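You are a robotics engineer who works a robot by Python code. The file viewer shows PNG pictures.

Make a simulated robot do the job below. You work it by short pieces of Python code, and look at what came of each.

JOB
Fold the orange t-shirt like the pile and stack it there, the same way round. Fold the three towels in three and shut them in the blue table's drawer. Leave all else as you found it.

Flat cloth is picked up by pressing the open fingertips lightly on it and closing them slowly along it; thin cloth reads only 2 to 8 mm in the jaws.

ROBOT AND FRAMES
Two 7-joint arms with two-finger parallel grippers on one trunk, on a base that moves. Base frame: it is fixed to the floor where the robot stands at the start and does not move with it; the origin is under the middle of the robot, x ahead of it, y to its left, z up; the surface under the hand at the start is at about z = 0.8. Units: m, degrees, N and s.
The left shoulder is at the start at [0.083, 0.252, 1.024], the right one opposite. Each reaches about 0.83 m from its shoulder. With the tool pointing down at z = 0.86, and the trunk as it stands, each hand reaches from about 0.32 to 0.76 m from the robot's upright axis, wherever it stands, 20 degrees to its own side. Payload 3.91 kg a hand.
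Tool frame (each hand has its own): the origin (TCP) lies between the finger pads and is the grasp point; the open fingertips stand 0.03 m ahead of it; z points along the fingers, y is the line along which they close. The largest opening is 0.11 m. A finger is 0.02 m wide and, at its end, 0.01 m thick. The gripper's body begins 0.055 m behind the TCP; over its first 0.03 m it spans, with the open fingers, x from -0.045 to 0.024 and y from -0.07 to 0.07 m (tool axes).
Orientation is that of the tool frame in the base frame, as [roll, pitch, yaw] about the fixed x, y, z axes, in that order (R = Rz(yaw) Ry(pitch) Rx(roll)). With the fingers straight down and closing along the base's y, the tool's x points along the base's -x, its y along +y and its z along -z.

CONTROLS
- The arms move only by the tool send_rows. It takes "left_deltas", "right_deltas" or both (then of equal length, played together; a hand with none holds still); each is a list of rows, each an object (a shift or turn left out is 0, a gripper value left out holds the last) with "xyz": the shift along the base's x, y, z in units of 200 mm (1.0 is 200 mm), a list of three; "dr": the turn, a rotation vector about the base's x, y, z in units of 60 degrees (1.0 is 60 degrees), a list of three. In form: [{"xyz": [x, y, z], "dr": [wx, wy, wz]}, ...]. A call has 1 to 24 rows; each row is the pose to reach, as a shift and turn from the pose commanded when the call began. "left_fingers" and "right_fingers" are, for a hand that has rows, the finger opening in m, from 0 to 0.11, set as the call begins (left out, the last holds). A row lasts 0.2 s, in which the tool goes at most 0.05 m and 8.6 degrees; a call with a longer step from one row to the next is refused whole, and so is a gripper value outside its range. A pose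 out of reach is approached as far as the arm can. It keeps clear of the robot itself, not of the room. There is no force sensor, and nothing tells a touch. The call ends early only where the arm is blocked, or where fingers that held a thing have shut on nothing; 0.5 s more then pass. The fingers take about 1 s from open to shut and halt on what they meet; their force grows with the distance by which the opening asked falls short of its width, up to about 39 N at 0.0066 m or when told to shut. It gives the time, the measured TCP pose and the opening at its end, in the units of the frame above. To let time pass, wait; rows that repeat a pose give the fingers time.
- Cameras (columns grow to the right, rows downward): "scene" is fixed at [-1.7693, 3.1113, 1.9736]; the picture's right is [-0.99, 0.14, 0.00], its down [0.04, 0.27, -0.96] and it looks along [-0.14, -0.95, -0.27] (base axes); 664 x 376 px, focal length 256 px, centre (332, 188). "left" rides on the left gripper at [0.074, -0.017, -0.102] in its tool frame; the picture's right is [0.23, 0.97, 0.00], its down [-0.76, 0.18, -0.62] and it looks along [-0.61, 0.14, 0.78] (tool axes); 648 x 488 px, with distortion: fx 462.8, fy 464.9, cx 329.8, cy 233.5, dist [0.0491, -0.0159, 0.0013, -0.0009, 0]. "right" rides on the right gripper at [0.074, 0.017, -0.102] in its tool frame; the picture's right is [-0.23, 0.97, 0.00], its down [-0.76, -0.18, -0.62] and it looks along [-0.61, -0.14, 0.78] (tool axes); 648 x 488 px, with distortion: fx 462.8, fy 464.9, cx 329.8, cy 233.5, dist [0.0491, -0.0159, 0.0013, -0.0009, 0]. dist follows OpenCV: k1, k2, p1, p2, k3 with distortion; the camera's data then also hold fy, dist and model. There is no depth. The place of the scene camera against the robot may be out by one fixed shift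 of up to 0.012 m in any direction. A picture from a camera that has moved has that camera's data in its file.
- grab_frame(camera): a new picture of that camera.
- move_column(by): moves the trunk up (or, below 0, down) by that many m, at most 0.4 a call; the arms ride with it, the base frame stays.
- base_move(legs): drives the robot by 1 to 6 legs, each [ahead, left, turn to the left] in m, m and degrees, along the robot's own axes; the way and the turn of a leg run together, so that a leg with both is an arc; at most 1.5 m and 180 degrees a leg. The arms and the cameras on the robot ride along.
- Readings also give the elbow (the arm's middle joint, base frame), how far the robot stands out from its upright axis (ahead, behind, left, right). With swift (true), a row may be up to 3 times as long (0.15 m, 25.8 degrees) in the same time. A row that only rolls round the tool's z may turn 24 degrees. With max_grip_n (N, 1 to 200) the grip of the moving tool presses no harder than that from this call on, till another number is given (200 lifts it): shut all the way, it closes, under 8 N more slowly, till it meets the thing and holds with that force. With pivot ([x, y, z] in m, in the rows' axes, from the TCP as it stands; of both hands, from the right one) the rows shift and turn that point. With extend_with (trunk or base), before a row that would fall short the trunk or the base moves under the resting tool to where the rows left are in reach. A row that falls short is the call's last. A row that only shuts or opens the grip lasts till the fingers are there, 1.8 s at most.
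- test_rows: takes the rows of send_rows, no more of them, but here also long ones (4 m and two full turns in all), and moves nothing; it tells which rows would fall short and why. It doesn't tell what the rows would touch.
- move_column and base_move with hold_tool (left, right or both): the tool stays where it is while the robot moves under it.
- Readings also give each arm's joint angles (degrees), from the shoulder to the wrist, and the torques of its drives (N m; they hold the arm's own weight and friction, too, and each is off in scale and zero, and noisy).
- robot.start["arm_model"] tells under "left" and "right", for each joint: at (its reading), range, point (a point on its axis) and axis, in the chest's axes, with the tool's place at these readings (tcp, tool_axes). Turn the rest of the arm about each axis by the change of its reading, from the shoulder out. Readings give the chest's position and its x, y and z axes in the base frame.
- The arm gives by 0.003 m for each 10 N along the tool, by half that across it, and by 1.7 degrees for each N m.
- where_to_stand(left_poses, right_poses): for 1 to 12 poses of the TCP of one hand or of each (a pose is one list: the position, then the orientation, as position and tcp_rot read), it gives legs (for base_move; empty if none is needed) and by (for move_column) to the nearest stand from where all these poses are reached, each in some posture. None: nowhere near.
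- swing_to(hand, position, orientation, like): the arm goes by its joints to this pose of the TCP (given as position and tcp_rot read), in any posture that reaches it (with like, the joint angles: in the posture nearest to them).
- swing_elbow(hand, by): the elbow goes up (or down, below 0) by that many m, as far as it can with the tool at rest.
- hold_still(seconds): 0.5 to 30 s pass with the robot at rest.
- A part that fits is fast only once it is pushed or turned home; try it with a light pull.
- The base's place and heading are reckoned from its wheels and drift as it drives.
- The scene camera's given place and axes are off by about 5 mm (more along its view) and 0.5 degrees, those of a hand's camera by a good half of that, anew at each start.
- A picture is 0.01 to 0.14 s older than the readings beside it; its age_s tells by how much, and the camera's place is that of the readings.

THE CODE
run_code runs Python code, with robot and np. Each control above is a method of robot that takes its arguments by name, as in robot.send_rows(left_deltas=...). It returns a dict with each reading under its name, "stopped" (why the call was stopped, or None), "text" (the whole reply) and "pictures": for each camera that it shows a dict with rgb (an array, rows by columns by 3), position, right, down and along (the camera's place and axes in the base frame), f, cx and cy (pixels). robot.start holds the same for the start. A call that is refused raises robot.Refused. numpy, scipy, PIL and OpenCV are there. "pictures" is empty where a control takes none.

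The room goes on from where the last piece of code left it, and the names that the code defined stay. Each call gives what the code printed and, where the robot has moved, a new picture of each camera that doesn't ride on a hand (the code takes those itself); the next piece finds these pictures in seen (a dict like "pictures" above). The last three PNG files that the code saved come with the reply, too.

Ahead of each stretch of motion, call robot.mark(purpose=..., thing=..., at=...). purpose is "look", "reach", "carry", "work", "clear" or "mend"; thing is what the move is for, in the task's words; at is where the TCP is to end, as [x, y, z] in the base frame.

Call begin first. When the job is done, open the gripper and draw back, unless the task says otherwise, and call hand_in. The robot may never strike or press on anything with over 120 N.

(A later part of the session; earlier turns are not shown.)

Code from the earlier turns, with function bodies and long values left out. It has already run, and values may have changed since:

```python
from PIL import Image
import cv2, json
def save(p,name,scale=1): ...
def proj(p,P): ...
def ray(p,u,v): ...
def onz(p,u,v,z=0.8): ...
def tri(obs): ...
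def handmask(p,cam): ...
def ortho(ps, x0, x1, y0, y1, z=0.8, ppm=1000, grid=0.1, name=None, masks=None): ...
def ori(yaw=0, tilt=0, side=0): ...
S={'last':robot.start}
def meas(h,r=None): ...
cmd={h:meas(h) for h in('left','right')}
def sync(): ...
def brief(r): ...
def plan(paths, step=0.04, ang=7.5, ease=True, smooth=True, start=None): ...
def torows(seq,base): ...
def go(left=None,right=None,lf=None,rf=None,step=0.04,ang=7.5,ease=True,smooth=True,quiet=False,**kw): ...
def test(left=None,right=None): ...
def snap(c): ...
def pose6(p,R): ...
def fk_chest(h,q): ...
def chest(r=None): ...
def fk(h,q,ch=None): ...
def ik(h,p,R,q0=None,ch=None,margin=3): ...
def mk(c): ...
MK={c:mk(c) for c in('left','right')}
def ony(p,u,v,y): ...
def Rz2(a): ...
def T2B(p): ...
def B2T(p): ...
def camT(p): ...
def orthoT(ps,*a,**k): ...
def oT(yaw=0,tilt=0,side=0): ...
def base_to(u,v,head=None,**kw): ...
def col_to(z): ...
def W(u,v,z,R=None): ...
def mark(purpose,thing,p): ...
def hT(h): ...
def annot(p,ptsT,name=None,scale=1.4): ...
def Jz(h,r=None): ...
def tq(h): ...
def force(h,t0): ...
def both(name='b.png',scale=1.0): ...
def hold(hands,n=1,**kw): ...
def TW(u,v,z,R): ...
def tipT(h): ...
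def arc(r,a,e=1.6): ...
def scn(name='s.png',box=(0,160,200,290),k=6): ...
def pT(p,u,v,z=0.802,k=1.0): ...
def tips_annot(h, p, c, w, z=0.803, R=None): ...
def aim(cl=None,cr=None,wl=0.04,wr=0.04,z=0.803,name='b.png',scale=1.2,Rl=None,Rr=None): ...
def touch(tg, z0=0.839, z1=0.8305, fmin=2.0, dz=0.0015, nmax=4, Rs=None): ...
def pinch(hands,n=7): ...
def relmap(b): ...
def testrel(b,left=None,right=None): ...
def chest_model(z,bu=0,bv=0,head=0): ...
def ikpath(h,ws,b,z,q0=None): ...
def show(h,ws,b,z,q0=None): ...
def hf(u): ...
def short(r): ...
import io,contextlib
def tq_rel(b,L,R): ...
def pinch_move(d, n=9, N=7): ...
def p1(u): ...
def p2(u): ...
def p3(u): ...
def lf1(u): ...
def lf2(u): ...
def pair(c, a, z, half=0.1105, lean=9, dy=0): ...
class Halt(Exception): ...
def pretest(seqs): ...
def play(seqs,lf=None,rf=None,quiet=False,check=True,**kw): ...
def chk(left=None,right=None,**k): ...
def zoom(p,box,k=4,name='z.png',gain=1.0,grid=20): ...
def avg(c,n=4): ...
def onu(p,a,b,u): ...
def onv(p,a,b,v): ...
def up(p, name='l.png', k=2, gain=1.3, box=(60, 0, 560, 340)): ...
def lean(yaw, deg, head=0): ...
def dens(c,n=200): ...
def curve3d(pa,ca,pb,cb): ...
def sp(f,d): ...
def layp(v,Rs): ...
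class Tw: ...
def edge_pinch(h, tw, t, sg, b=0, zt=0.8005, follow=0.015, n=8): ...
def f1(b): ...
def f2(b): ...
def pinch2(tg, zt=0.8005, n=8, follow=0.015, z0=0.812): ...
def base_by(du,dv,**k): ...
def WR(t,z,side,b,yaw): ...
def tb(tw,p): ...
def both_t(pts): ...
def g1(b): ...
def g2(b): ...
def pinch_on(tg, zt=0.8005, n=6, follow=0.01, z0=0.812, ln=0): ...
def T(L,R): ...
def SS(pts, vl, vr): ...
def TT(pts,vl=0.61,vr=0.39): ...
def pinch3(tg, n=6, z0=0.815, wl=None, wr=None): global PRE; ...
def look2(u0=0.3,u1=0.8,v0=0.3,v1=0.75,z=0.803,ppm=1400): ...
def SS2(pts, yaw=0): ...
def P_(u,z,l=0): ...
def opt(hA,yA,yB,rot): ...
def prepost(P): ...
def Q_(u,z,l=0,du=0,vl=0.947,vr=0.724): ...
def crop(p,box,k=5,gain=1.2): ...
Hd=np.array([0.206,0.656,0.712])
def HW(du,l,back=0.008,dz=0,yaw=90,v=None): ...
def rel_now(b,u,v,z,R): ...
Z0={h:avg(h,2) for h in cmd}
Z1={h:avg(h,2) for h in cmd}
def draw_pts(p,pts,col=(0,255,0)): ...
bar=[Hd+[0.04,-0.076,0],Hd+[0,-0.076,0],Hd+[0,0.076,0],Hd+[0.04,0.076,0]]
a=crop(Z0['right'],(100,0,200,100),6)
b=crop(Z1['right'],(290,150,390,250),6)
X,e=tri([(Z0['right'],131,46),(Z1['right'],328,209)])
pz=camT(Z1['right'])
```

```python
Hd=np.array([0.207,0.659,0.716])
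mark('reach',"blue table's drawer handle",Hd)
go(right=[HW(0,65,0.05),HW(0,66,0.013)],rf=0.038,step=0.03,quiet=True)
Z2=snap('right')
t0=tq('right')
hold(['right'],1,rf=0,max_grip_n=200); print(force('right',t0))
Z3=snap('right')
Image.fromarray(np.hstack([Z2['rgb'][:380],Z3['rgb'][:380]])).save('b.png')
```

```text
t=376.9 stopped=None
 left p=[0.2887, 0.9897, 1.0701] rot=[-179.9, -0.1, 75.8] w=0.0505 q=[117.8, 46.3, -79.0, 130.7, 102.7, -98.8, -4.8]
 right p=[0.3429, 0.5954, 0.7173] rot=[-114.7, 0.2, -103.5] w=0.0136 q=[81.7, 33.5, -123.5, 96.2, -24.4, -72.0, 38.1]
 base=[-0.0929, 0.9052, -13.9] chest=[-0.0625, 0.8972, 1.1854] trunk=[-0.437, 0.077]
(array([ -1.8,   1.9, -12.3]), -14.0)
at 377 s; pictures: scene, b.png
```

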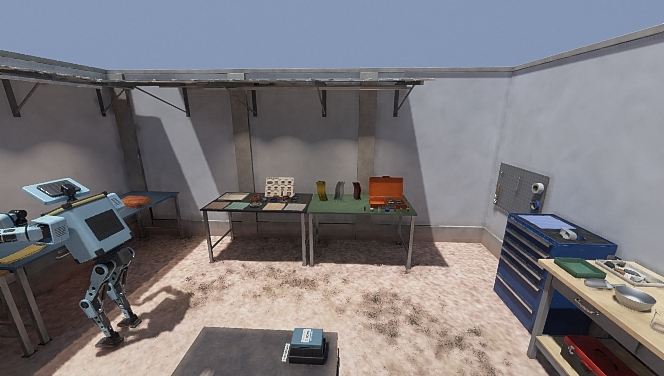

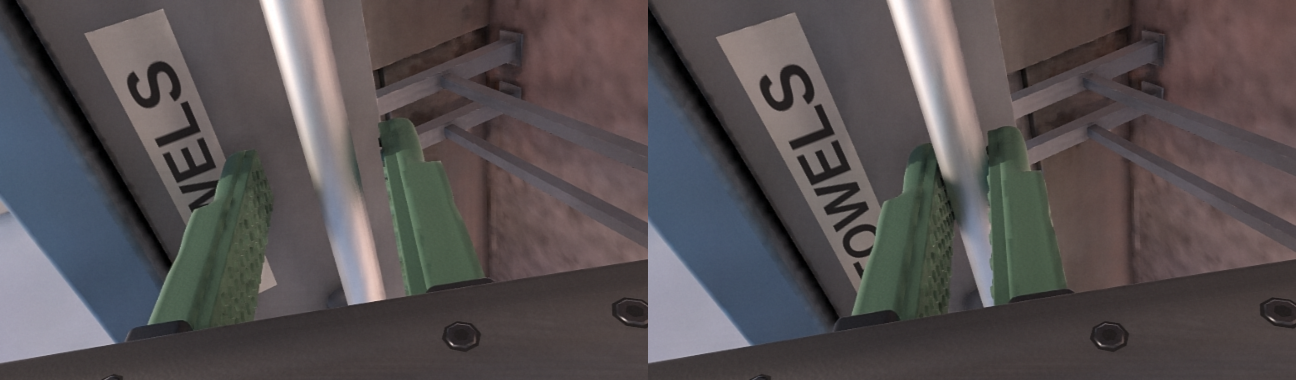

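```python
Hd=np.array([0.207,0.659,0.7112])
mark('work',"pull the blue table's drawer open",Hd+[-0.3,0,0])
def Fp(): 
    F,_=force('right',t0); return B2T(F).round(1), (B2T(meas('right')[0]-cmd['right'][0])).round(4), S['last']['right_grip_width']
go(right=[HW(-0.002,66,0.013),HW(-0.04,66,0.013)],step=0.012,quiet=True); print(Fp())
lag=Fp()[1]
if abs(lag[0])<0.006:
    go(right=[HW(-0.20,66,0.013)],step=0.02,quiet=True); print(Fp())
Z4={h:avg(h,2) for h in cmd}
Image.fromarray(np.hstack([Z4[h]['rgb'][:380] for h in cmd])).save('b.png'); scn(box=(0,170,160,350),k=6)
```

```text
(array([ 7.2,  2.6, -1.9]), array([0.0018, 0.0002, 0.0011]), 0.0136)
(array([18.5,  4.6, -0.8]), array([ 0.0024, -0.    ,  0.0027]), 0.0136)
at 381 s; pictures: scene, b.png, s.png
```

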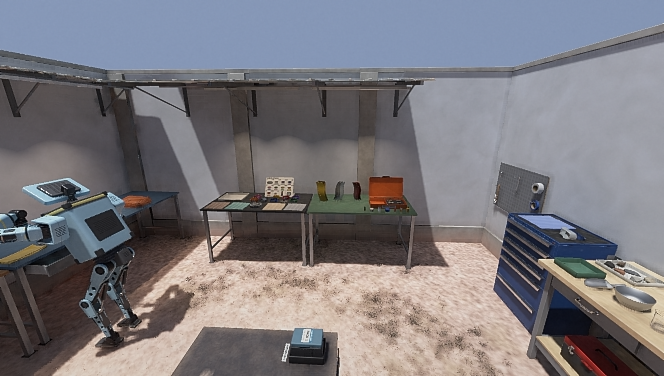

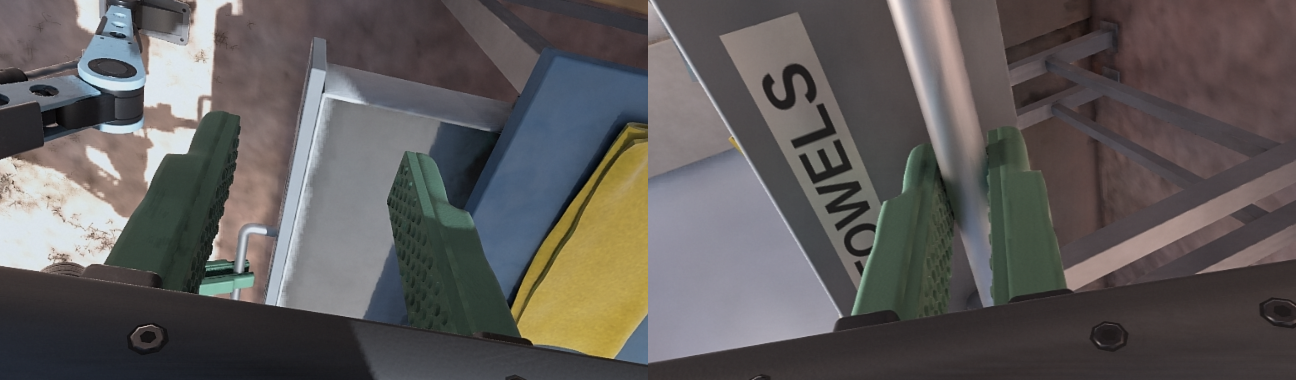

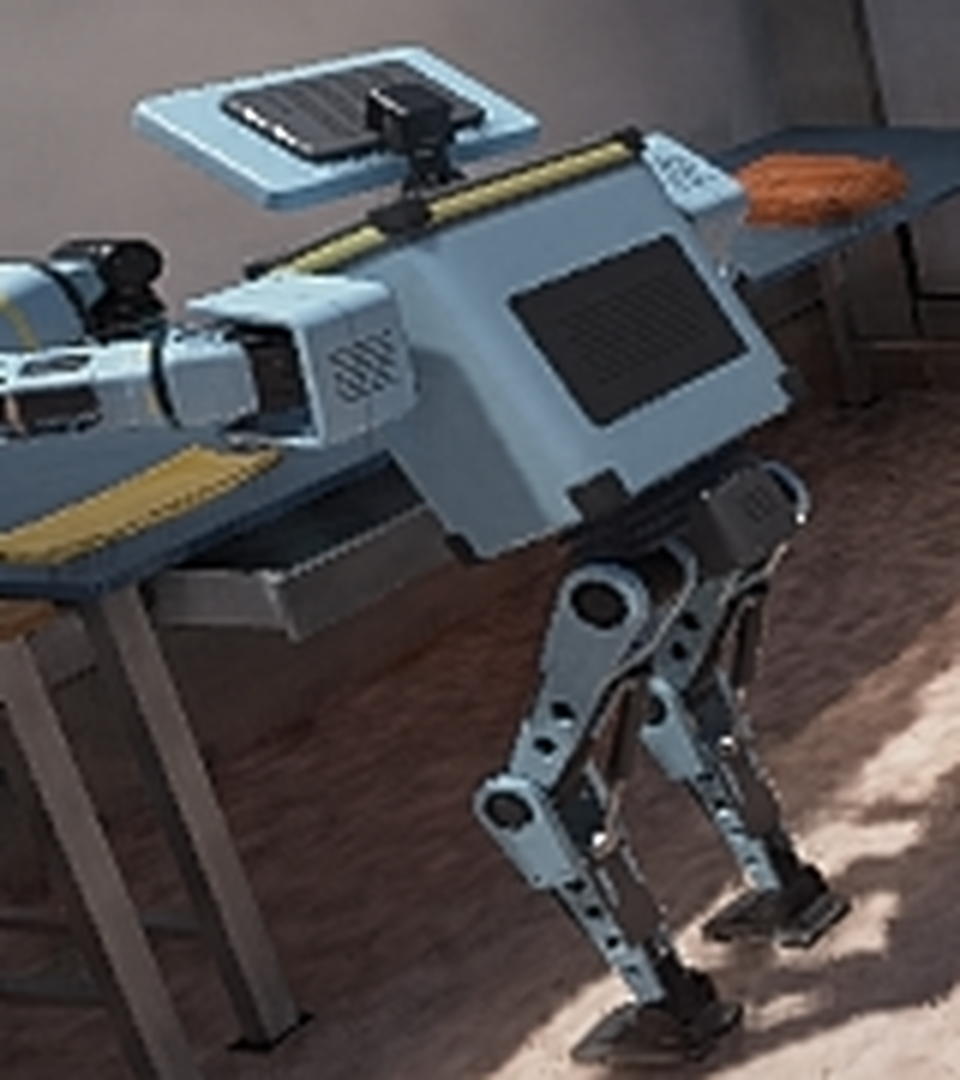

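```python
p=Z4['left']; pz=camT(p)
zoom(p,(230,20,540,240),k=4,name='z.png',gain=1.0,grid=10)
for z in (0.765,0.77): print(z,[pT(p,*q,z=z) for q in [(314,38),(326,40),(311,68),(327,66),(515,103),(270,300),(277,304)]])
for z in (0.68,0.69,0.70): print(z,[pT(p,*q,z=z) for q in [(323,97),(500,133),(282,305)]])
```

```text
0.765 [array([0.044, 0.988, 0.765]), array([0.054, 0.989, 0.765]), array([0.046, 0.963, 0.765]), array([0.059, 0.968, 0.765]), array([0.234, 0.972, 0.765]), array([0.051, 0.666, 0.765]), array([0.061, 0.66 , 0.765])]
0.77 [array([0.043, 0.99 , 0.77 ]), array([0.053, 0.99 , 0.77 ]), array([0.046, 0.965, 0.77 ]), array([0.059, 0.97 , 0.77 ]), array([0.232, 0.974, 0.77 ]), array([0.051, 0.671, 0.77 ]), array([0.061, 0.666, 0.77 ])]
0.68 [array([0.068, 0.906, 0.68 ]), array([0.277, 0.908, 0.68 ]), array([0.075, 0.567, 0.68 ])]
0.69 [array([0.067, 0.91 , 0.69 ]), array([0.272, 0.912, 0.69 ]), array([0.074, 0.578, 0.69 ])]
0.7 [array([0.066, 0.914, 0.7  ]), array([0.267, 0.916, 0.7  ]), array([0.073, 0.589, 0.7  ])]
at 381 s; pictures: z.png
```

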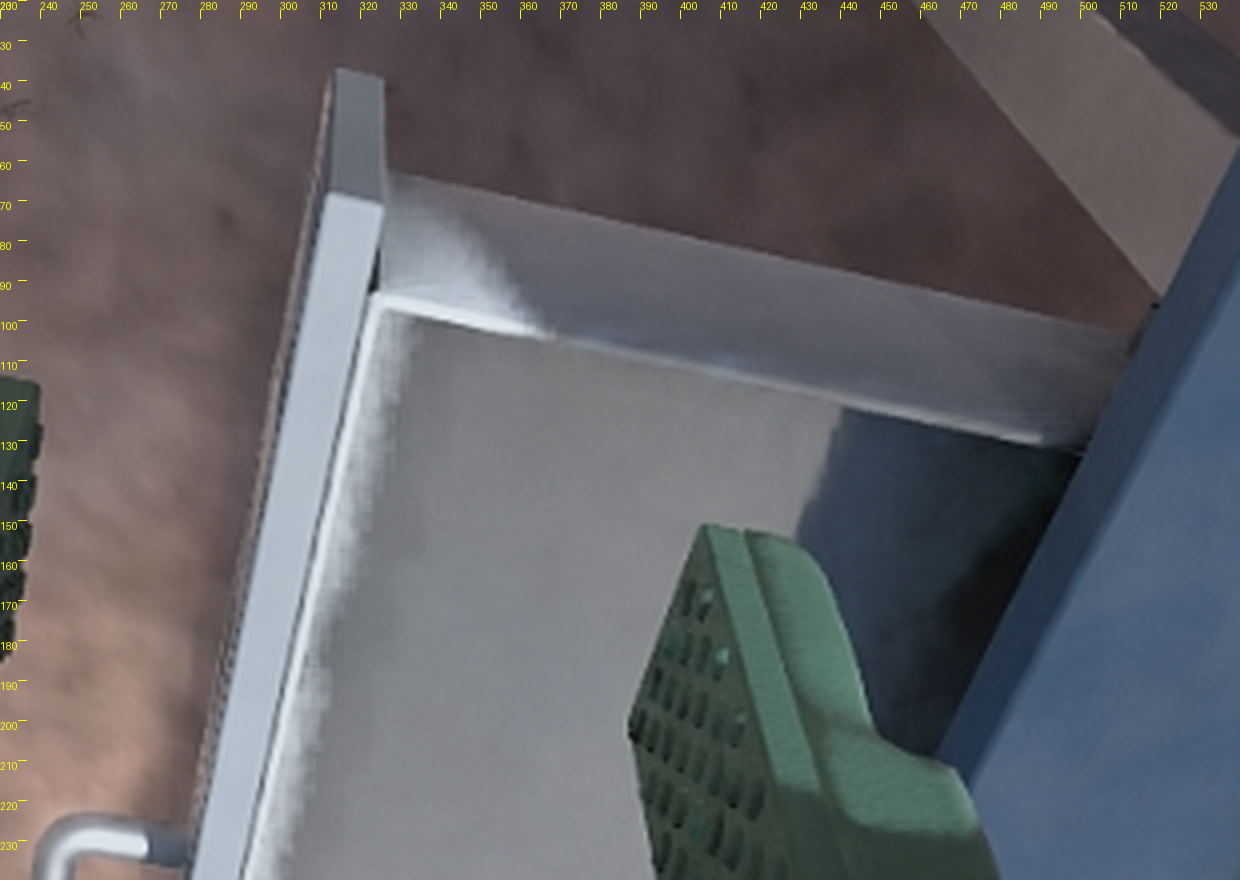

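```python
go(right=[HW(-0.272,66,0.013)],step=0.02,quiet=True); print(Fp())
mark('clear',"let go of the drawer handle",[-0.1,0.68,0.9])
hold(['right'],1,rf=0.05,quiet=True)
Rw=[HW(-0.272,64,0.05),TW(-0.105,0.665,0.80,lean(90,48)),TW(-0.04,0.68,0.90,lean(90,28)),TW(0.12,0.70,0.97,lean(90,10)),TW(0.24,0.715,0.97,lean(90,5))]
Lw=[TW(0.06,1.02,1.04,oT(-90)),TW(0.24,0.99,0.98,lean(-90,5))]
print(T(Lw,Rw))
```

```text
(array([25.6,  6.2, -2.2]), array([ 0.0019, -0.    ,  0.003 ]), 0.0136)
Traceback (most recent call last):
  File "code141", line 6, in <module>
    print(T(Lw,Rw))
          ~^^^^^^^
  File "code100", line 3, in T
    with contextlib.redirect_stdout(io.StringIO()): t=pretest(plan({'left':L,'right':R}))
                                                              ~~~~^^^^^^^^^^^^^^^^^^^^^^
  File "code3", line 36, in plan
    f=PchipInterpolator(T,ps) if (smooth and n>1) else (lambda t,ps=ps:np.stack([np.interp(t,T,ps[:,k]) for k in range(3)],-1))
      ~~~~~~~~~~~~~~~~~^^^^^^
ValueError: The length of `y` along `axis`=0 doesn't match the length of `x`
at 383 s; pictures: scene
```

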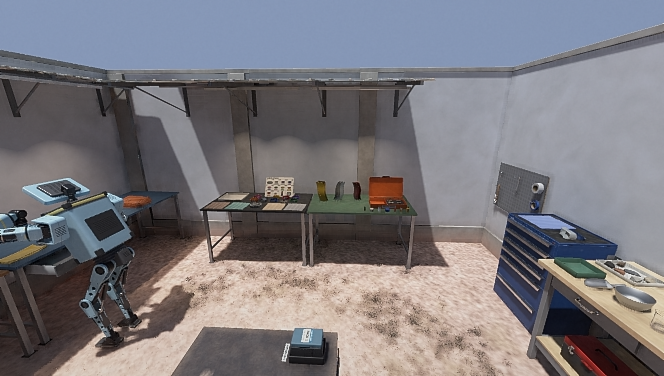

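```python
Rw=[HW(-0.272,64,0.05),TW(-0.11,0.665,0.80,lean(90,48)),TW(-0.04,0.675,0.90,lean(90,28)),TW(0.09,0.69,0.96,lean(90,8))]
l0=tipT('left')
Lw=[TW(l0[0]+0.045*f,l0[1]-0.03*f,l0[2]-0.05*f,oT(-89)) for f in (0.1,0.4,0.7,1)]
go(left=Lw,right=Rw,step=0.04)
Z5={h:avg(h,3) for h in cmd}
Image.fromarray(np.hstack([Z5[h]['rgb'][:380] for h in cmd])).resize((1555,456)).save('b.png'); scn(box=(0,170,160,350),k=6)
```

```text
Traceback (most recent call last):
  File "code142", line 4, in <module>
    go(left=Lw,right=Rw,step=0.04)
    ~~^^^^^^^^^^^^^^^^^^^^^^^^^^^^
  File "code3", line 70, in go
    return play(plan(paths,step,ang,ease,smooth),lf,rf,quiet,**kw)
  File "code47", line 10, in play
    if t: raise Halt('not moved: '+t)
          ^^^^^^^^^^^^^^^^^^^^^^^^^^^
Halt: not moved: right hand would fall short: row 2, 3, 4, 5, 6, 7, 8, 9, 10, 11, 12 (row 2: the arm would meet the robot's body; short by 0.016 m and 2.0 degrees; another posture of the arm reaches the last pose; with extend_with the robot looks for a place from which the rows are in reach)
at 383 s; pictures: scene
```

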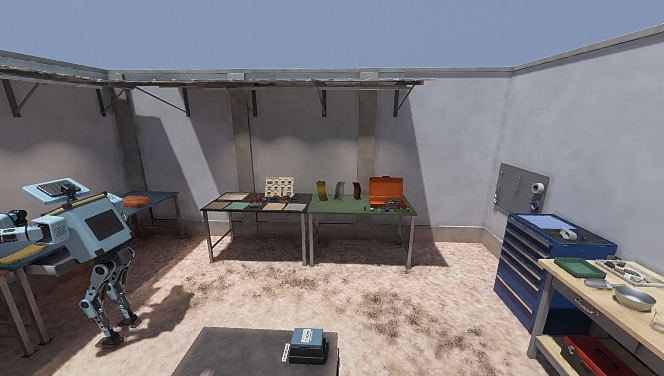

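```python
print(S['last']['right_joint angles'],B2T(S['last']['right_elbow']).round(3),hT('right'),B2T(S['last']['chest position']).round(3))
def TR(Rw):
    with contextlib.redirect_stdout(io.StringIO()): t=pretest(plan({'right':Rw}))
    return 'ok' if t is None else t[:330]
cands={
'a':[HW(-0.272,64,0.05,v=0.62),TW(-0.10,0.60,0.79,lean(90,45)),TW(-0.03,0.62,0.89,lean(90,25)),TW(0.09,0.68,0.96,lean(90,8))],
'b':[HW(-0.272,55,0.045,v=0.61),TW(-0.09,0.58,0.79,lean(90,35)),TW(-0.02,0.61,0.88,lean(90,20)),TW(0.09,0.68,0.96,lean(90,8))],
'c':[HW(-0.272,66,0.013,v=0.62),HW(-0.272,64,0.05,v=0.60),TW(-0.095,0.57,0.79,lean(90,50)),TW(-0.02,0.60,0.88,lean(90,30)),TW(0.09,0.68,0.96,lean(90,8))],
}
for k,w in cands.items(): print(k,TR(w))
scn(box=(0,170,160,350),k=6); up(snap('right'),'r.png',k=1.5,box=(0,0,648,380))
```

```text
[46.2, 42.7, -118.6, 116.3, -57.0, -97.9, 27.3] [-0.161  0.399  0.932] [-0.0769  0.6589  0.716 ] [-0.272  0.858  1.186]
a right hand would fall short: row 5, 6, 7, 8, 9, 10, 11, 12, 13 (row 5: joint 4 at its end (1 is at the shoulder); short by 0.03 m and 6.0 degrees; another posture of the arm reaches the last pose; with extend_with the robot looks for a place from which the rows are in reach)
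b right hand would fall short: row 4, 5, 6, 7, 8, 9, 10, 11, 12, 13 (row 4: joint 4 at its end (1 is at the shoulder); short by 0.003 m and 1.0 degrees; another posture of the arm reaches the last pose; with extend_with the robot looks for a place from which the rows are in reach)
c right hand would fall short: row 5, 6, 7, 8, 9, 10, 11, 12, 13 (row 5: joint 4 at its end (1 is at the shoulder); short by 0.015 m and 3.0 degrees; another posture of the arm reaches the last pose; with extend_with the robot looks for a place from which the rows are in reach)
at 383 s; pictures: scene, s.png, r.png
```

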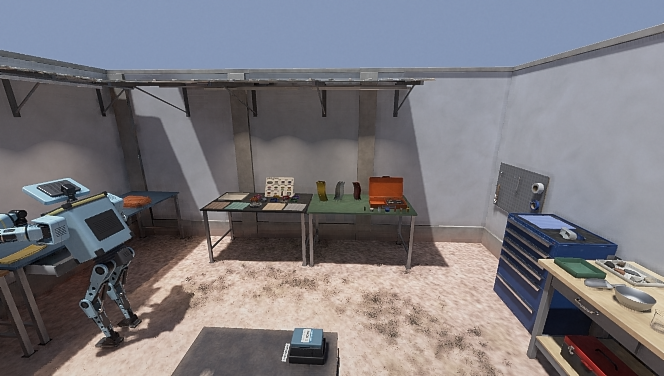

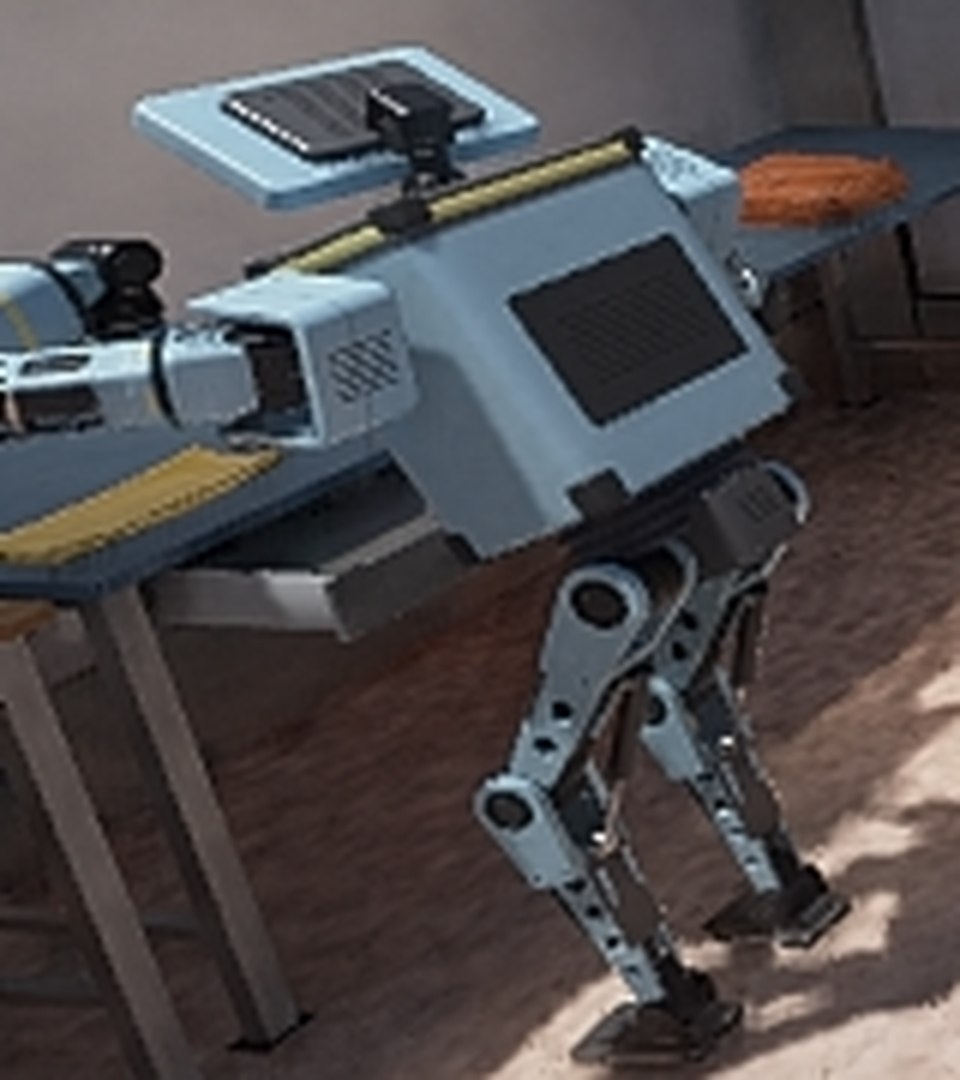

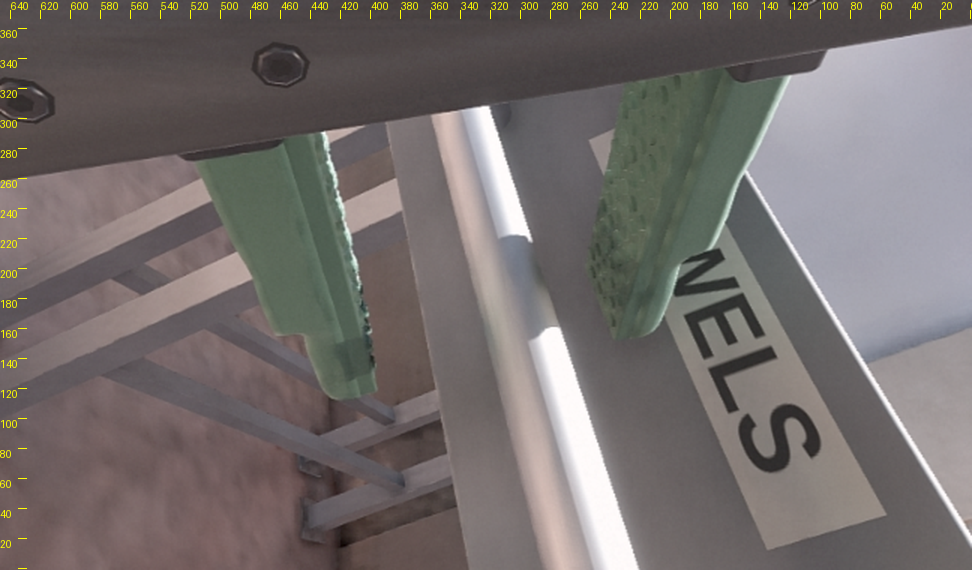

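```python
cands={}
for v in (0.63,0.60,0.56):
  for l in (25,10):
    cands[(v,l)]=[HW(-0.272,58,0.045,v=(v+0.66)/2),TW(-0.098,v,0.745,lean(90,l+12)),TW(-0.07,v,0.80,lean(90,l)),TW(0.02,v+0.02,0.86,lean(90,l-5)),TW(0.11,0.68,0.94,lean(90,5))]
for k,w in cands.items(): print(k,TR(w)[:150])
```

```text
(0.63, 25) right hand would fall short: row 5, 6, 7, 8, 9, 10, 11, 12, 13 (row 5: joint 4 at its end (1 is at the shoulder); short by 0.014 m and 4.0 degrees; an
(0.63, 10) right hand would fall short: row 6, 7, 8, 9, 10, 11, 12, 13, 14, 15 (row 6: joint 4 at its end (1 is at the shoulder); short by 0.005 m and 3.0 degree
(0.6, 25) right hand would fall short: row 5, 6, 7, 8, 9, 10, 11, 12, 13, 14 (row 5: joint 4 at its end (1 is at the shoulder); short by 0.005 m and 2.0 degrees
(0.6, 10) right hand would fall short: row 7, 8, 9, 10, 11, 12, 13, 14, 15, 16 (row 7: joint 4 at its end (1 is at the shoulder); short by 0.015 m and 7.0 degre
(0.56, 25) right hand would fall short: row 6, 7, 8, 9, 10, 11, 12, 13, 14, 15 (row 6: joint 4 at its end (1 is at the shoulder); short by 0.025 m and 5.0 degree
(0.56, 10) right hand would fall short: row 7, 8, 9, 10, 11, 12, 13, 14, 15, 16 (row 7: joint 4 at its end (1 is at the shoulder); short by 0.015 m and 7.0 degre
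at 383 s; pictures: scene
```

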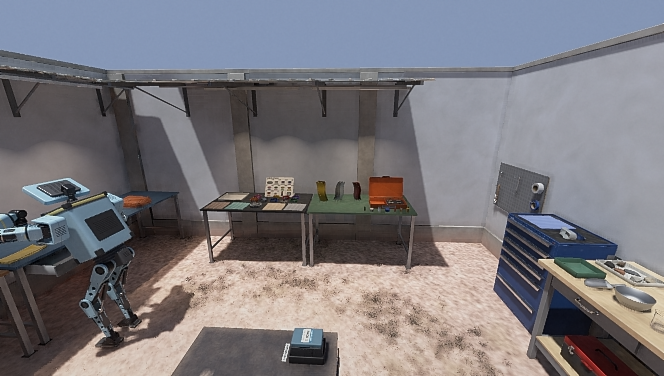

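```python
cands={}
for v in (0.61,0.58):
  for l in (66,58):
    cands[(v,l)]=[HW(-0.272,66,0.05,v=(v+0.659)/2-0.01),TW(-0.088,v,0.775,lean(90,l)),TW(-0.055,v,0.825,lean(90,l)),TW(0.06,v+0.03,0.86,lean(90,l-22)),TW(0.14,0.68,0.94,lean(90,8))]
for k,w in cands.items(): print(k,TR(w)[:190])
```

```text
(0.61, 66) right hand would fall short: row 6, 7, 8, 9, 10, 11, 12, 13, 14 (row 6: joint 4 at its end (1 is at the shoulder); short by 0.03 m and 5.0 degrees; another posture of the arm reaches the las
(0.61, 58) right hand would fall short: row 5, 6, 7, 8, 9, 10, 11, 12, 13 (row 5: joint 4 at its end (1 is at the shoulder); short by 0.023 m and 0.0 degrees; another posture of the arm reaches the las
(0.58, 66) right hand would fall short: row 6, 7, 8, 9, 10, 11, 12, 13, 14 (row 6: joint 4 at its end (1 is at the shoulder); short by 0.021 m and 3.0 degrees; another posture of the arm reaches the la
(0.58, 58) right hand would fall short: row 5, 6, 7, 8, 9, 10, 11, 12, 13 (row 5: joint 4 at its end (1 is at the shoulder); short by 0.012 m and 0.0 degrees; another posture of the arm reaches the las
at 383 s; pictures: scene
```

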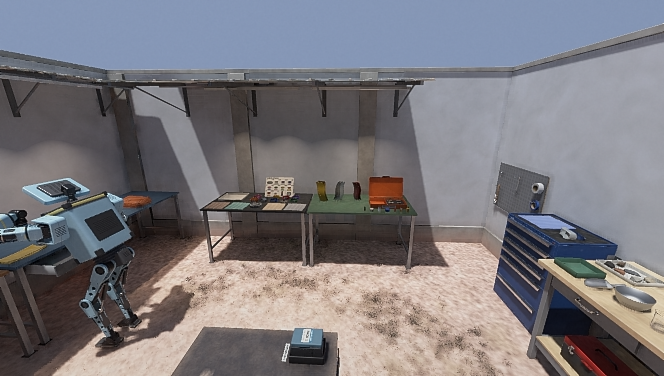

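```python
cands={}
for v in (0.53,0.48,0.43):
  for l in (60,40):
    cands[(v,l)]=[HW(-0.272,66,0.05,v=0.62),TW(-0.088,v+0.02,0.755,lean(90,(66+l)/2)),TW(-0.05,v,0.818,lean(90,l)),TW(0.07,v+0.04,0.84,lean(90,l-20)),TW(0.15,0.66,0.93,lean(90,8))]
for k,w in cands.items(): print(k,TR(w)[:190])
r=S['last']; p,R,pts,ax=fk('right',r['right_joint angles'],chest(r)); print(B2T(pts).round(3))
```

```text
(0.53, 60) right hand would fall short: row 7, 8, 9, 10, 11, 12, 13, 14, 15 (row 7: joint 4 at its end (1 is at the shoulder); short by 0.022 m and 3.0 degrees; another posture of the arm reaches the l
(0.53, 40) right hand would fall short: row 6, 7, 8, 9, 10, 11, 12, 13, 14, 15 (row 6: joint 4 at its end (1 is at the shoulder); short by 0.031 m and 4.0 degrees; another posture of the arm reaches th
(0.48, 60) right hand would fall short: row 9, 10, 11, 12, 13, 14, 15, 16, 17 (row 9: joint 4 at its end (1 is at the shoulder); short by 0.013 m and 2.0 degrees; another posture of the arm reaches the
(0.48, 40) right hand would fall short: row 7, 8, 9, 10, 11, 12, 13, 14, 15, 16, 17 (row 7: joint 4 at its end (1 is at the shoulder); short by 0.004 m and 0.0 degrees; another posture of the arm reach
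(0.43, 60) ok
(0.43, 40) ok
[[-0.254  0.675  1.178]
 [-0.254  0.605  1.178]
 [-0.225  0.538  1.111]
 [-0.162  0.399  0.932]
 [-0.187  0.476  0.868]
 [-0.251  0.659  0.792]
 [-0.201  0.659  0.77 ]]
at 383 s; pictures: scene
```

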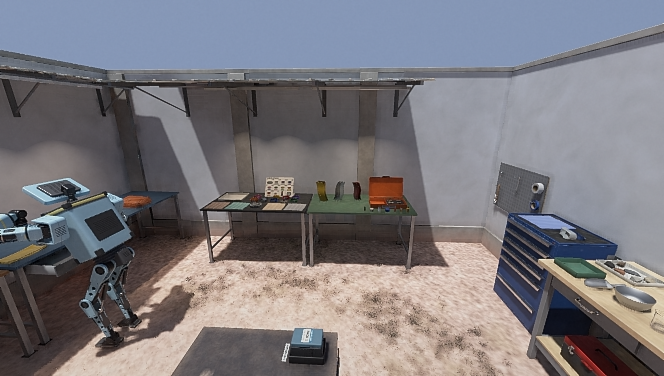

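```python
mark('reach','yellow towel packet, near fold',[0.34,0.74,0.83])
v=0.435;l=40
Rw=[HW(-0.272,66,0.05,v=0.62),TW(-0.088,v+0.03,0.755,lean(90,53)),TW(-0.05,v,0.818,lean(90,l)),TW(0.06,v+0.04,0.85,lean(90,20)),TW(0.12,0.58,0.93,lean(90,4))]
l0=tipT('left')
Lw=[TW(l0[0]+0.07*f,l0[1]-0.05*f,l0[2]-0.08*f,oT(-89)) for f in (0.05,0.25,0.45,0.75,1)]
go(left=Lw,right=Rw,step=0.045)
Z5={h:avg(h,3) for h in cmd}
Image.fromarray(np.hstack([Z5[h]['rgb'][:380] for h in cmd])).resize((1555,456)).save('b.png'); scn(box=(0,170,160,350),k=6)
```

```text
t=386.5 stopped=None
 left p=[0.3453, 0.9248, 0.9897] rot=[180.0, 0.0, 77.5] w=0.0505 q=[109.2, 35.3, -85.9, 115.4, 88.6, -93.1, -9.0]
 right p=[0.2514, 0.5362, 0.9605] rot=[-176.0, -0.3, -103.5] w=0.0496 q=[80.9, 57.3, -57.5, 122.5, 75.0, -101.2, -31.8]
 base=[-0.0929, 0.9052, -13.9] chest=[-0.063, 0.8974, 1.1854] trunk=[-0.437, 0.077]
at 387 s; pictures: scene, b.png, s.png
```

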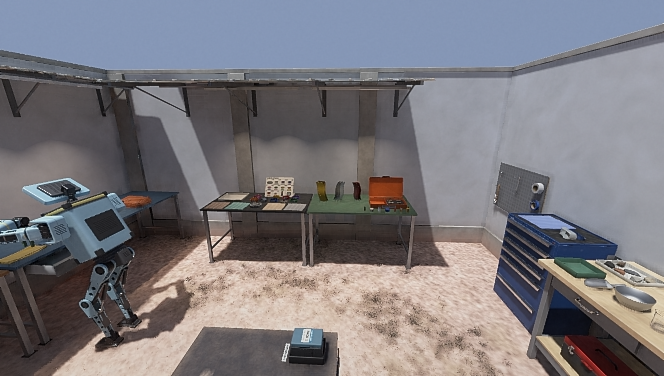

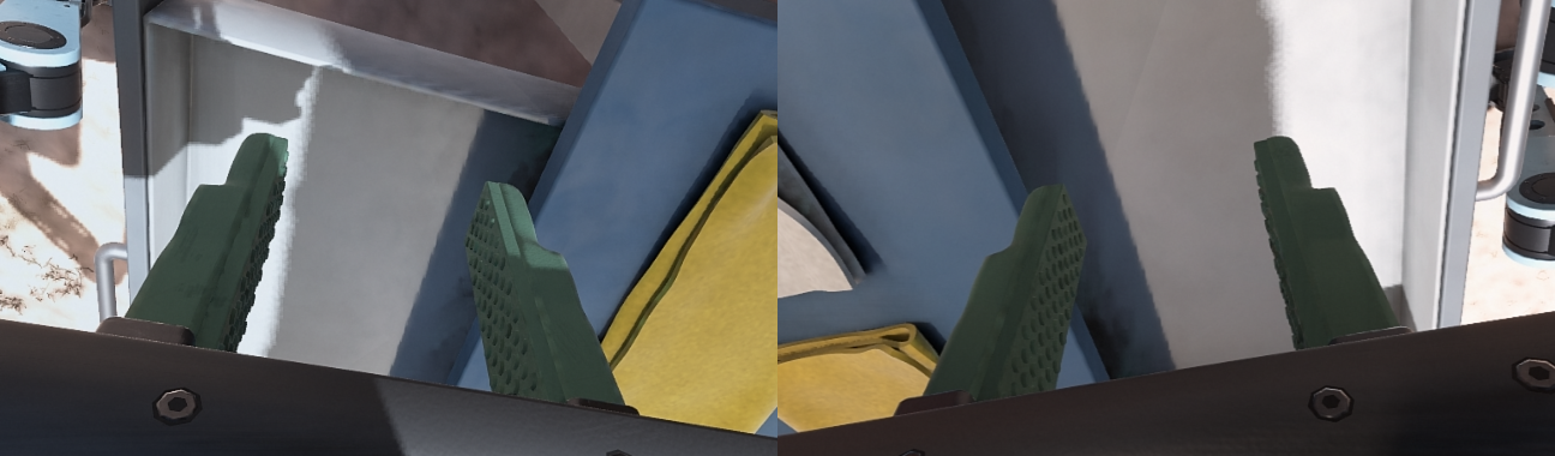

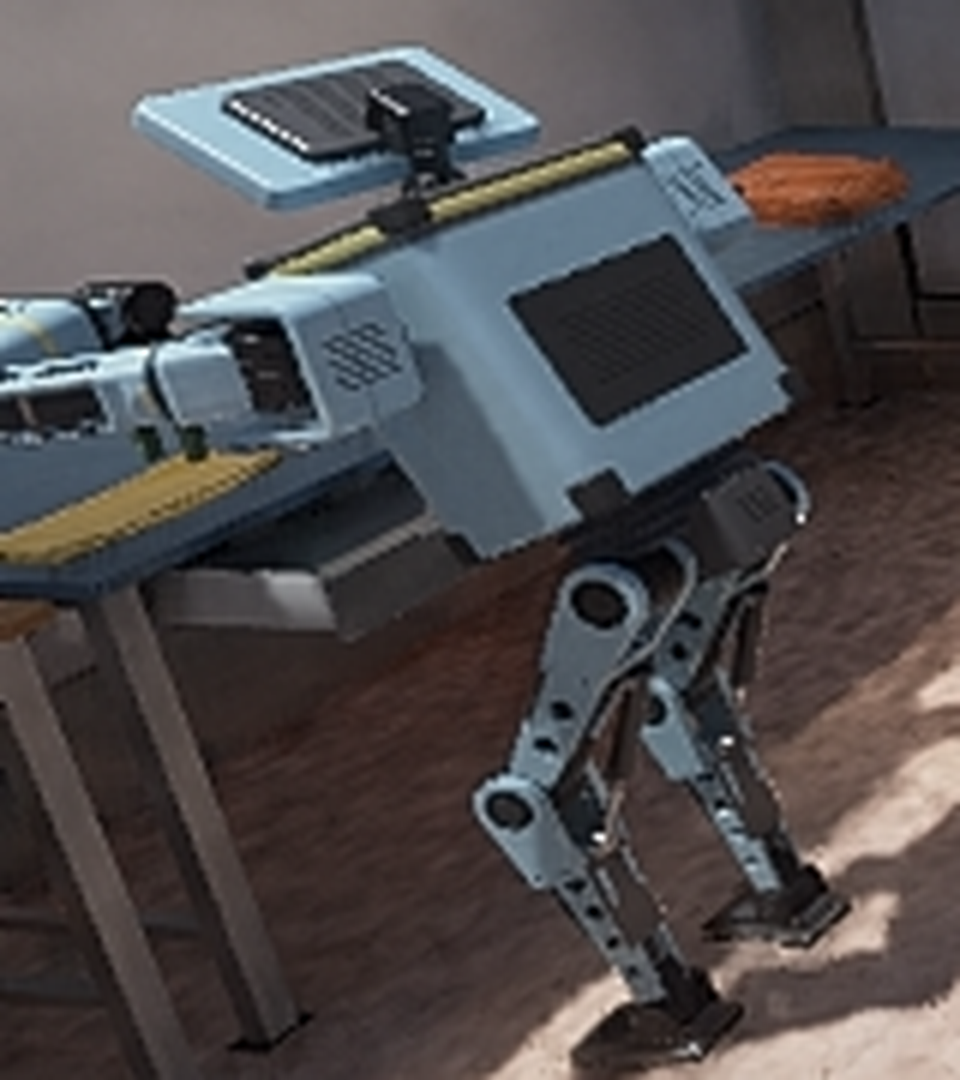

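```python
a=crop(Z5['left'],(80,0,200,160),5); b=crop(Z5['right'],(490,120,610,280),5)
Image.fromarray(np.hstack([np.array(a),np.array(b)])).save('h1.png')
pl_,pr_=camT(Z5['left']),camT(Z5['right'])
for z in (0.755,0.77): print(z,[pT(Z5['left'],*q,z=z) for q in [(103,100),(120,100),(124,100),(125,24),(465,105)]],[pT(Z5['right'],*q,z=z) for q in [(556,220),(561,220),(576,220)]])
for u in (-0.012,-0.008,-0.004): print(u,onu(pl_,157,100,u),onu(pr_,522,220,u))
a=orthoT([Z5['left']],0.2,0.55,0.62,1.05,0.81,1400,0.05,None,masks=[MK['left']])
b=orthoT([Z5['right']],0.2,0.55,0.62,1.05,0.81,1400,0.05,None,masks=[MK['right']])
Image.fromarray(np.hstack([np.array(a),np.array(b)])).save('o.png')
```

```text
0.755 [array([-0.031,  0.874,  0.755]), array([-0.018,  0.878,  0.755]), array([-0.016,  0.878,  0.755]), array([-0.013,  0.934,  0.755]), array([0.235, 0.939, 0.755])] [array([-0.01 ,  0.763,  0.755]), array([-0.014,  0.763,  0.755]), array([-0.025,  0.765,  0.755])]
0.77 [array([-0.025,  0.882,  0.77 ]), array([-0.013,  0.886,  0.77 ]), array([-0.01 ,  0.886,  0.77 ]), array([-0.008,  0.939,  0.77 ]), array([0.229, 0.944, 0.77 ])] [array([-0.005,  0.75 ,  0.77 ]), array([-0.009,  0.751,  0.77 ]), array([-0.019,  0.753,  0.77 ])]
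-0.012 [-0.012  0.847  0.68 ] [-0.012  0.846  0.649]
-0.008 [-0.008  0.855  0.695] [-0.008  0.833  0.664]
-0.004 [-0.004  0.862  0.71 ] [-0.004  0.82   0.68 ]
at 387 s; pictures: tmp.png, h1.png, o.png
```

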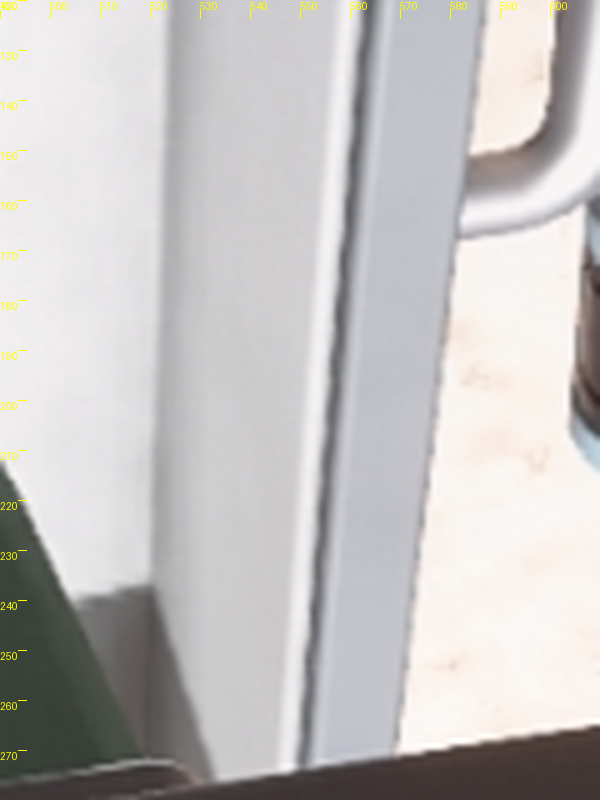

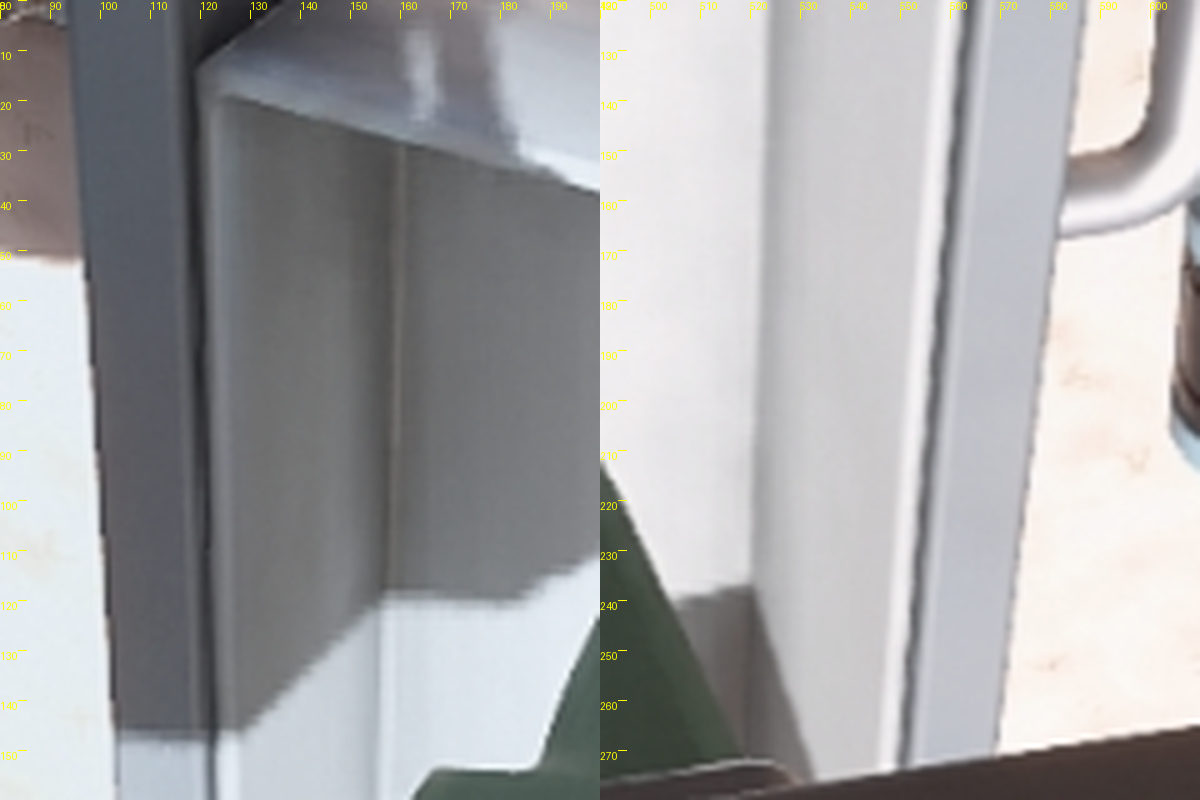

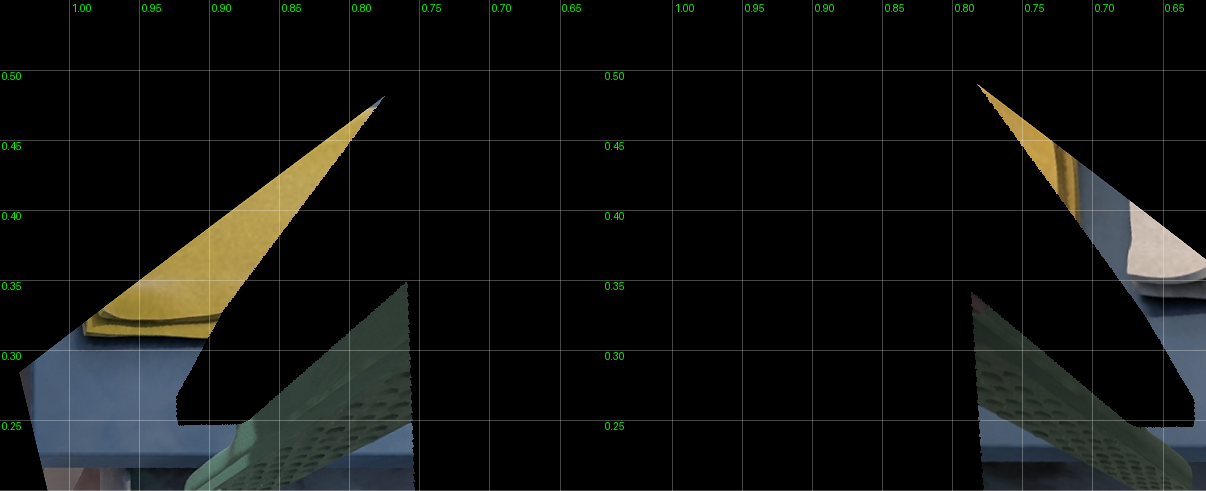

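```python
cl=(0.331,0.952); cr=(0.345,0.748)
d=SS2([((0.29,0.955),(0.29,0.72),0.905,3),(cl,cr,0.85,0)],yaw=3.5)
go(**d,lf=0.054,rf=0.054,step=0.045)
Z6=aim(cl,cr,0.054,0.054,z=0.806,scale=1.2)
```

```text
t=388.8 stopped=None
 left p=[0.5458, 0.8473, 0.8798] rot=[-179.9, -0.2, 80.0] w=0.0534 q=[101.3, 6.3, -88.2, 44.0, 81.8, -82.7, -48.2]
 right p=[0.5111, 0.6457, 0.8802] rot=[180.0, -0.1, -100.1] w=0.0536 q=[95.1, 3.4, -67.4, 37.7, 62.6, -88.9, -62.4]
 base=[-0.0929, 0.9052, -13.9] chest=[-0.0632, 0.8974, 1.1856] trunk=[-0.437, 0.077]
at 389 s; pictures: scene, b.png
```

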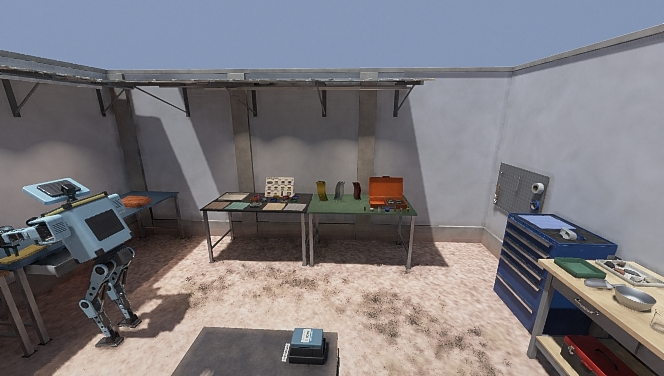

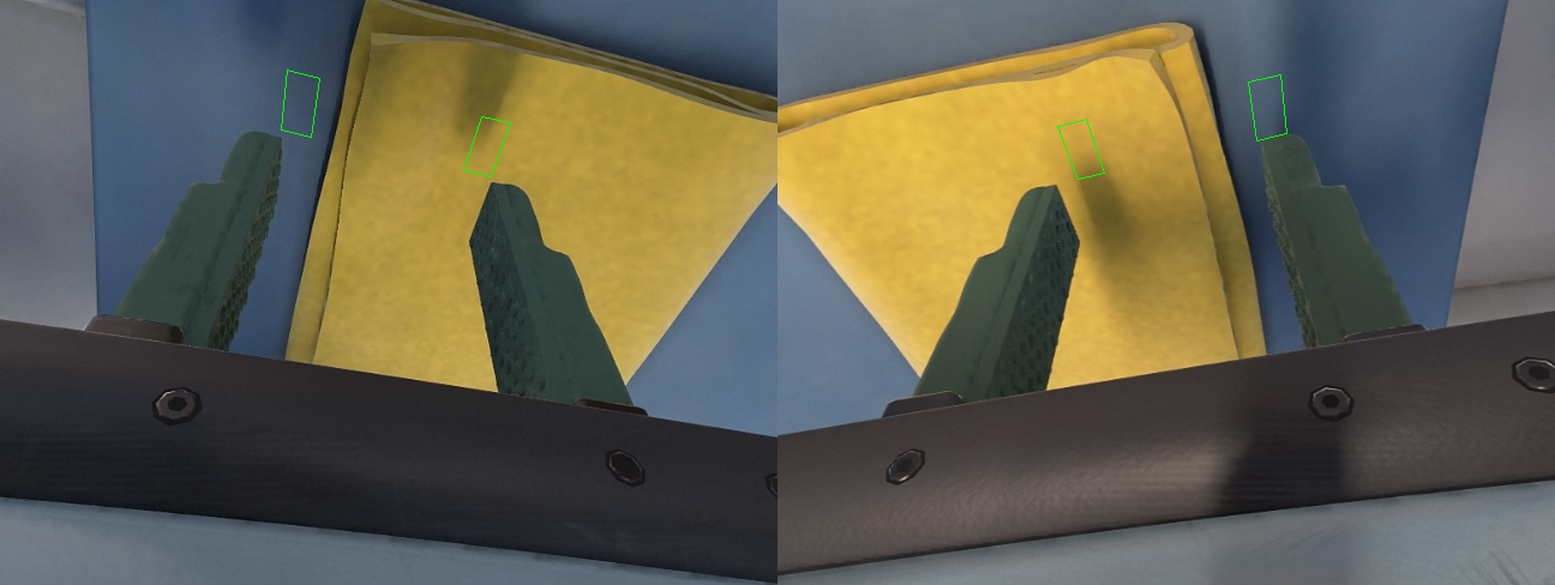

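```python
cl=(0.334,0.952); cr=(0.351,0.748)
ok=pinch3({'left':(cl,-87,-1,0.804,0.018,4.5,9),'right':(cr,94,1,0.804,0.018,4.5,9)},n=8,z0=0.824)
Z7={h:snap(h) for h in cmd}; prepost(Z7)
```

```text
left lag 0.0010 (array([ 5.2, -4.4, -1.7]), 2.1)
right lag 0.0024 (array([-3.9, -1.8,  7.2]), 4.9)
w [0.0087, 0.009]
at 394 s; pictures: scene, b.png
```

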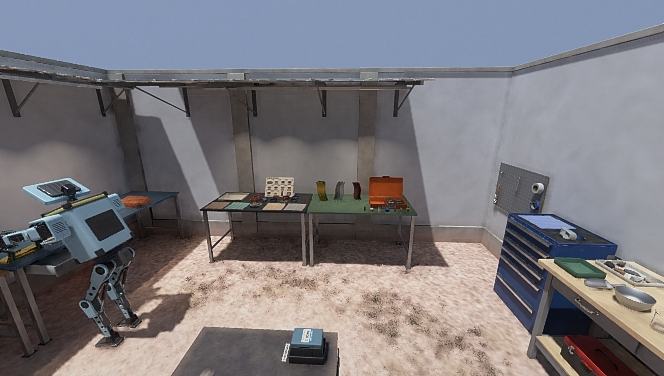

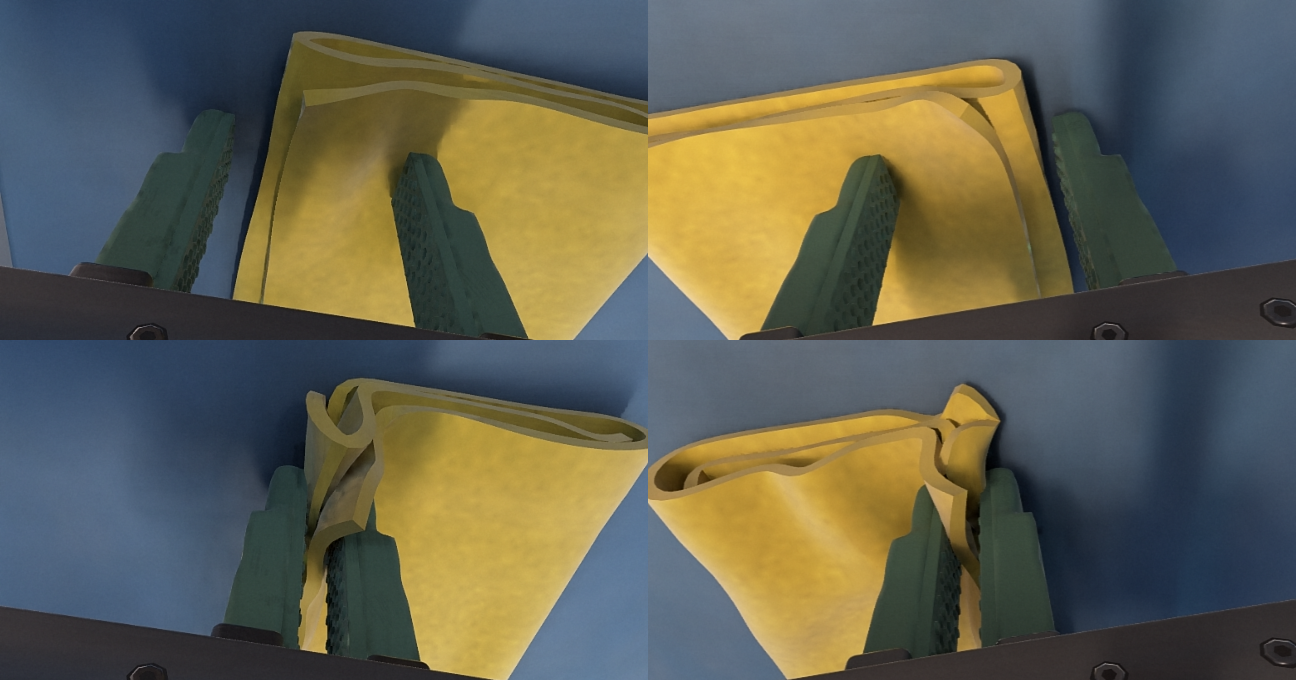

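```python
mark('carry','yellow towel into the drawer',[0.085,0.63,0.71])
L=[TW(0.356,0.953,0.84,lean(-87,10,3)),TW(0.335,0.952,0.90,lean(-88,14,2)),TW(0.22,0.945,0.955,lean(-90,20))]
R=[TW(0.372,0.749,0.84,lean(94,10,3)),TW(0.345,0.748,0.90,lean(92,14,2)),TW(0.22,0.741,0.955,lean(90,20))]
go(left=L,right=R,step=0.03)
Z8=both(scale=1.2); scn(box=(0,190,120,310),k=7)
```

```text
t=396.3 stopped=None
 left p=[0.4268, 0.8695, 0.9831] rot=[160.1, 0.3, 76.6] w=0.0078 q=[111.9, 28.3, -92.1, 106.5, 69.3, -83.9, -10.0]
 right p=[0.3783, 0.6706, 0.9828] rot=[-160.4, -0.3, -103.3] w=0.0084 q=[91.7, 29.5, -67.5, 108.6, 57.1, -100.3, -21.3]
 base=[-0.0928, 0.9052, -13.9] chest=[-0.0628, 0.8975, 1.1856] trunk=[-0.437, 0.077]
at 397 s; pictures: scene, b.png, s.png
```

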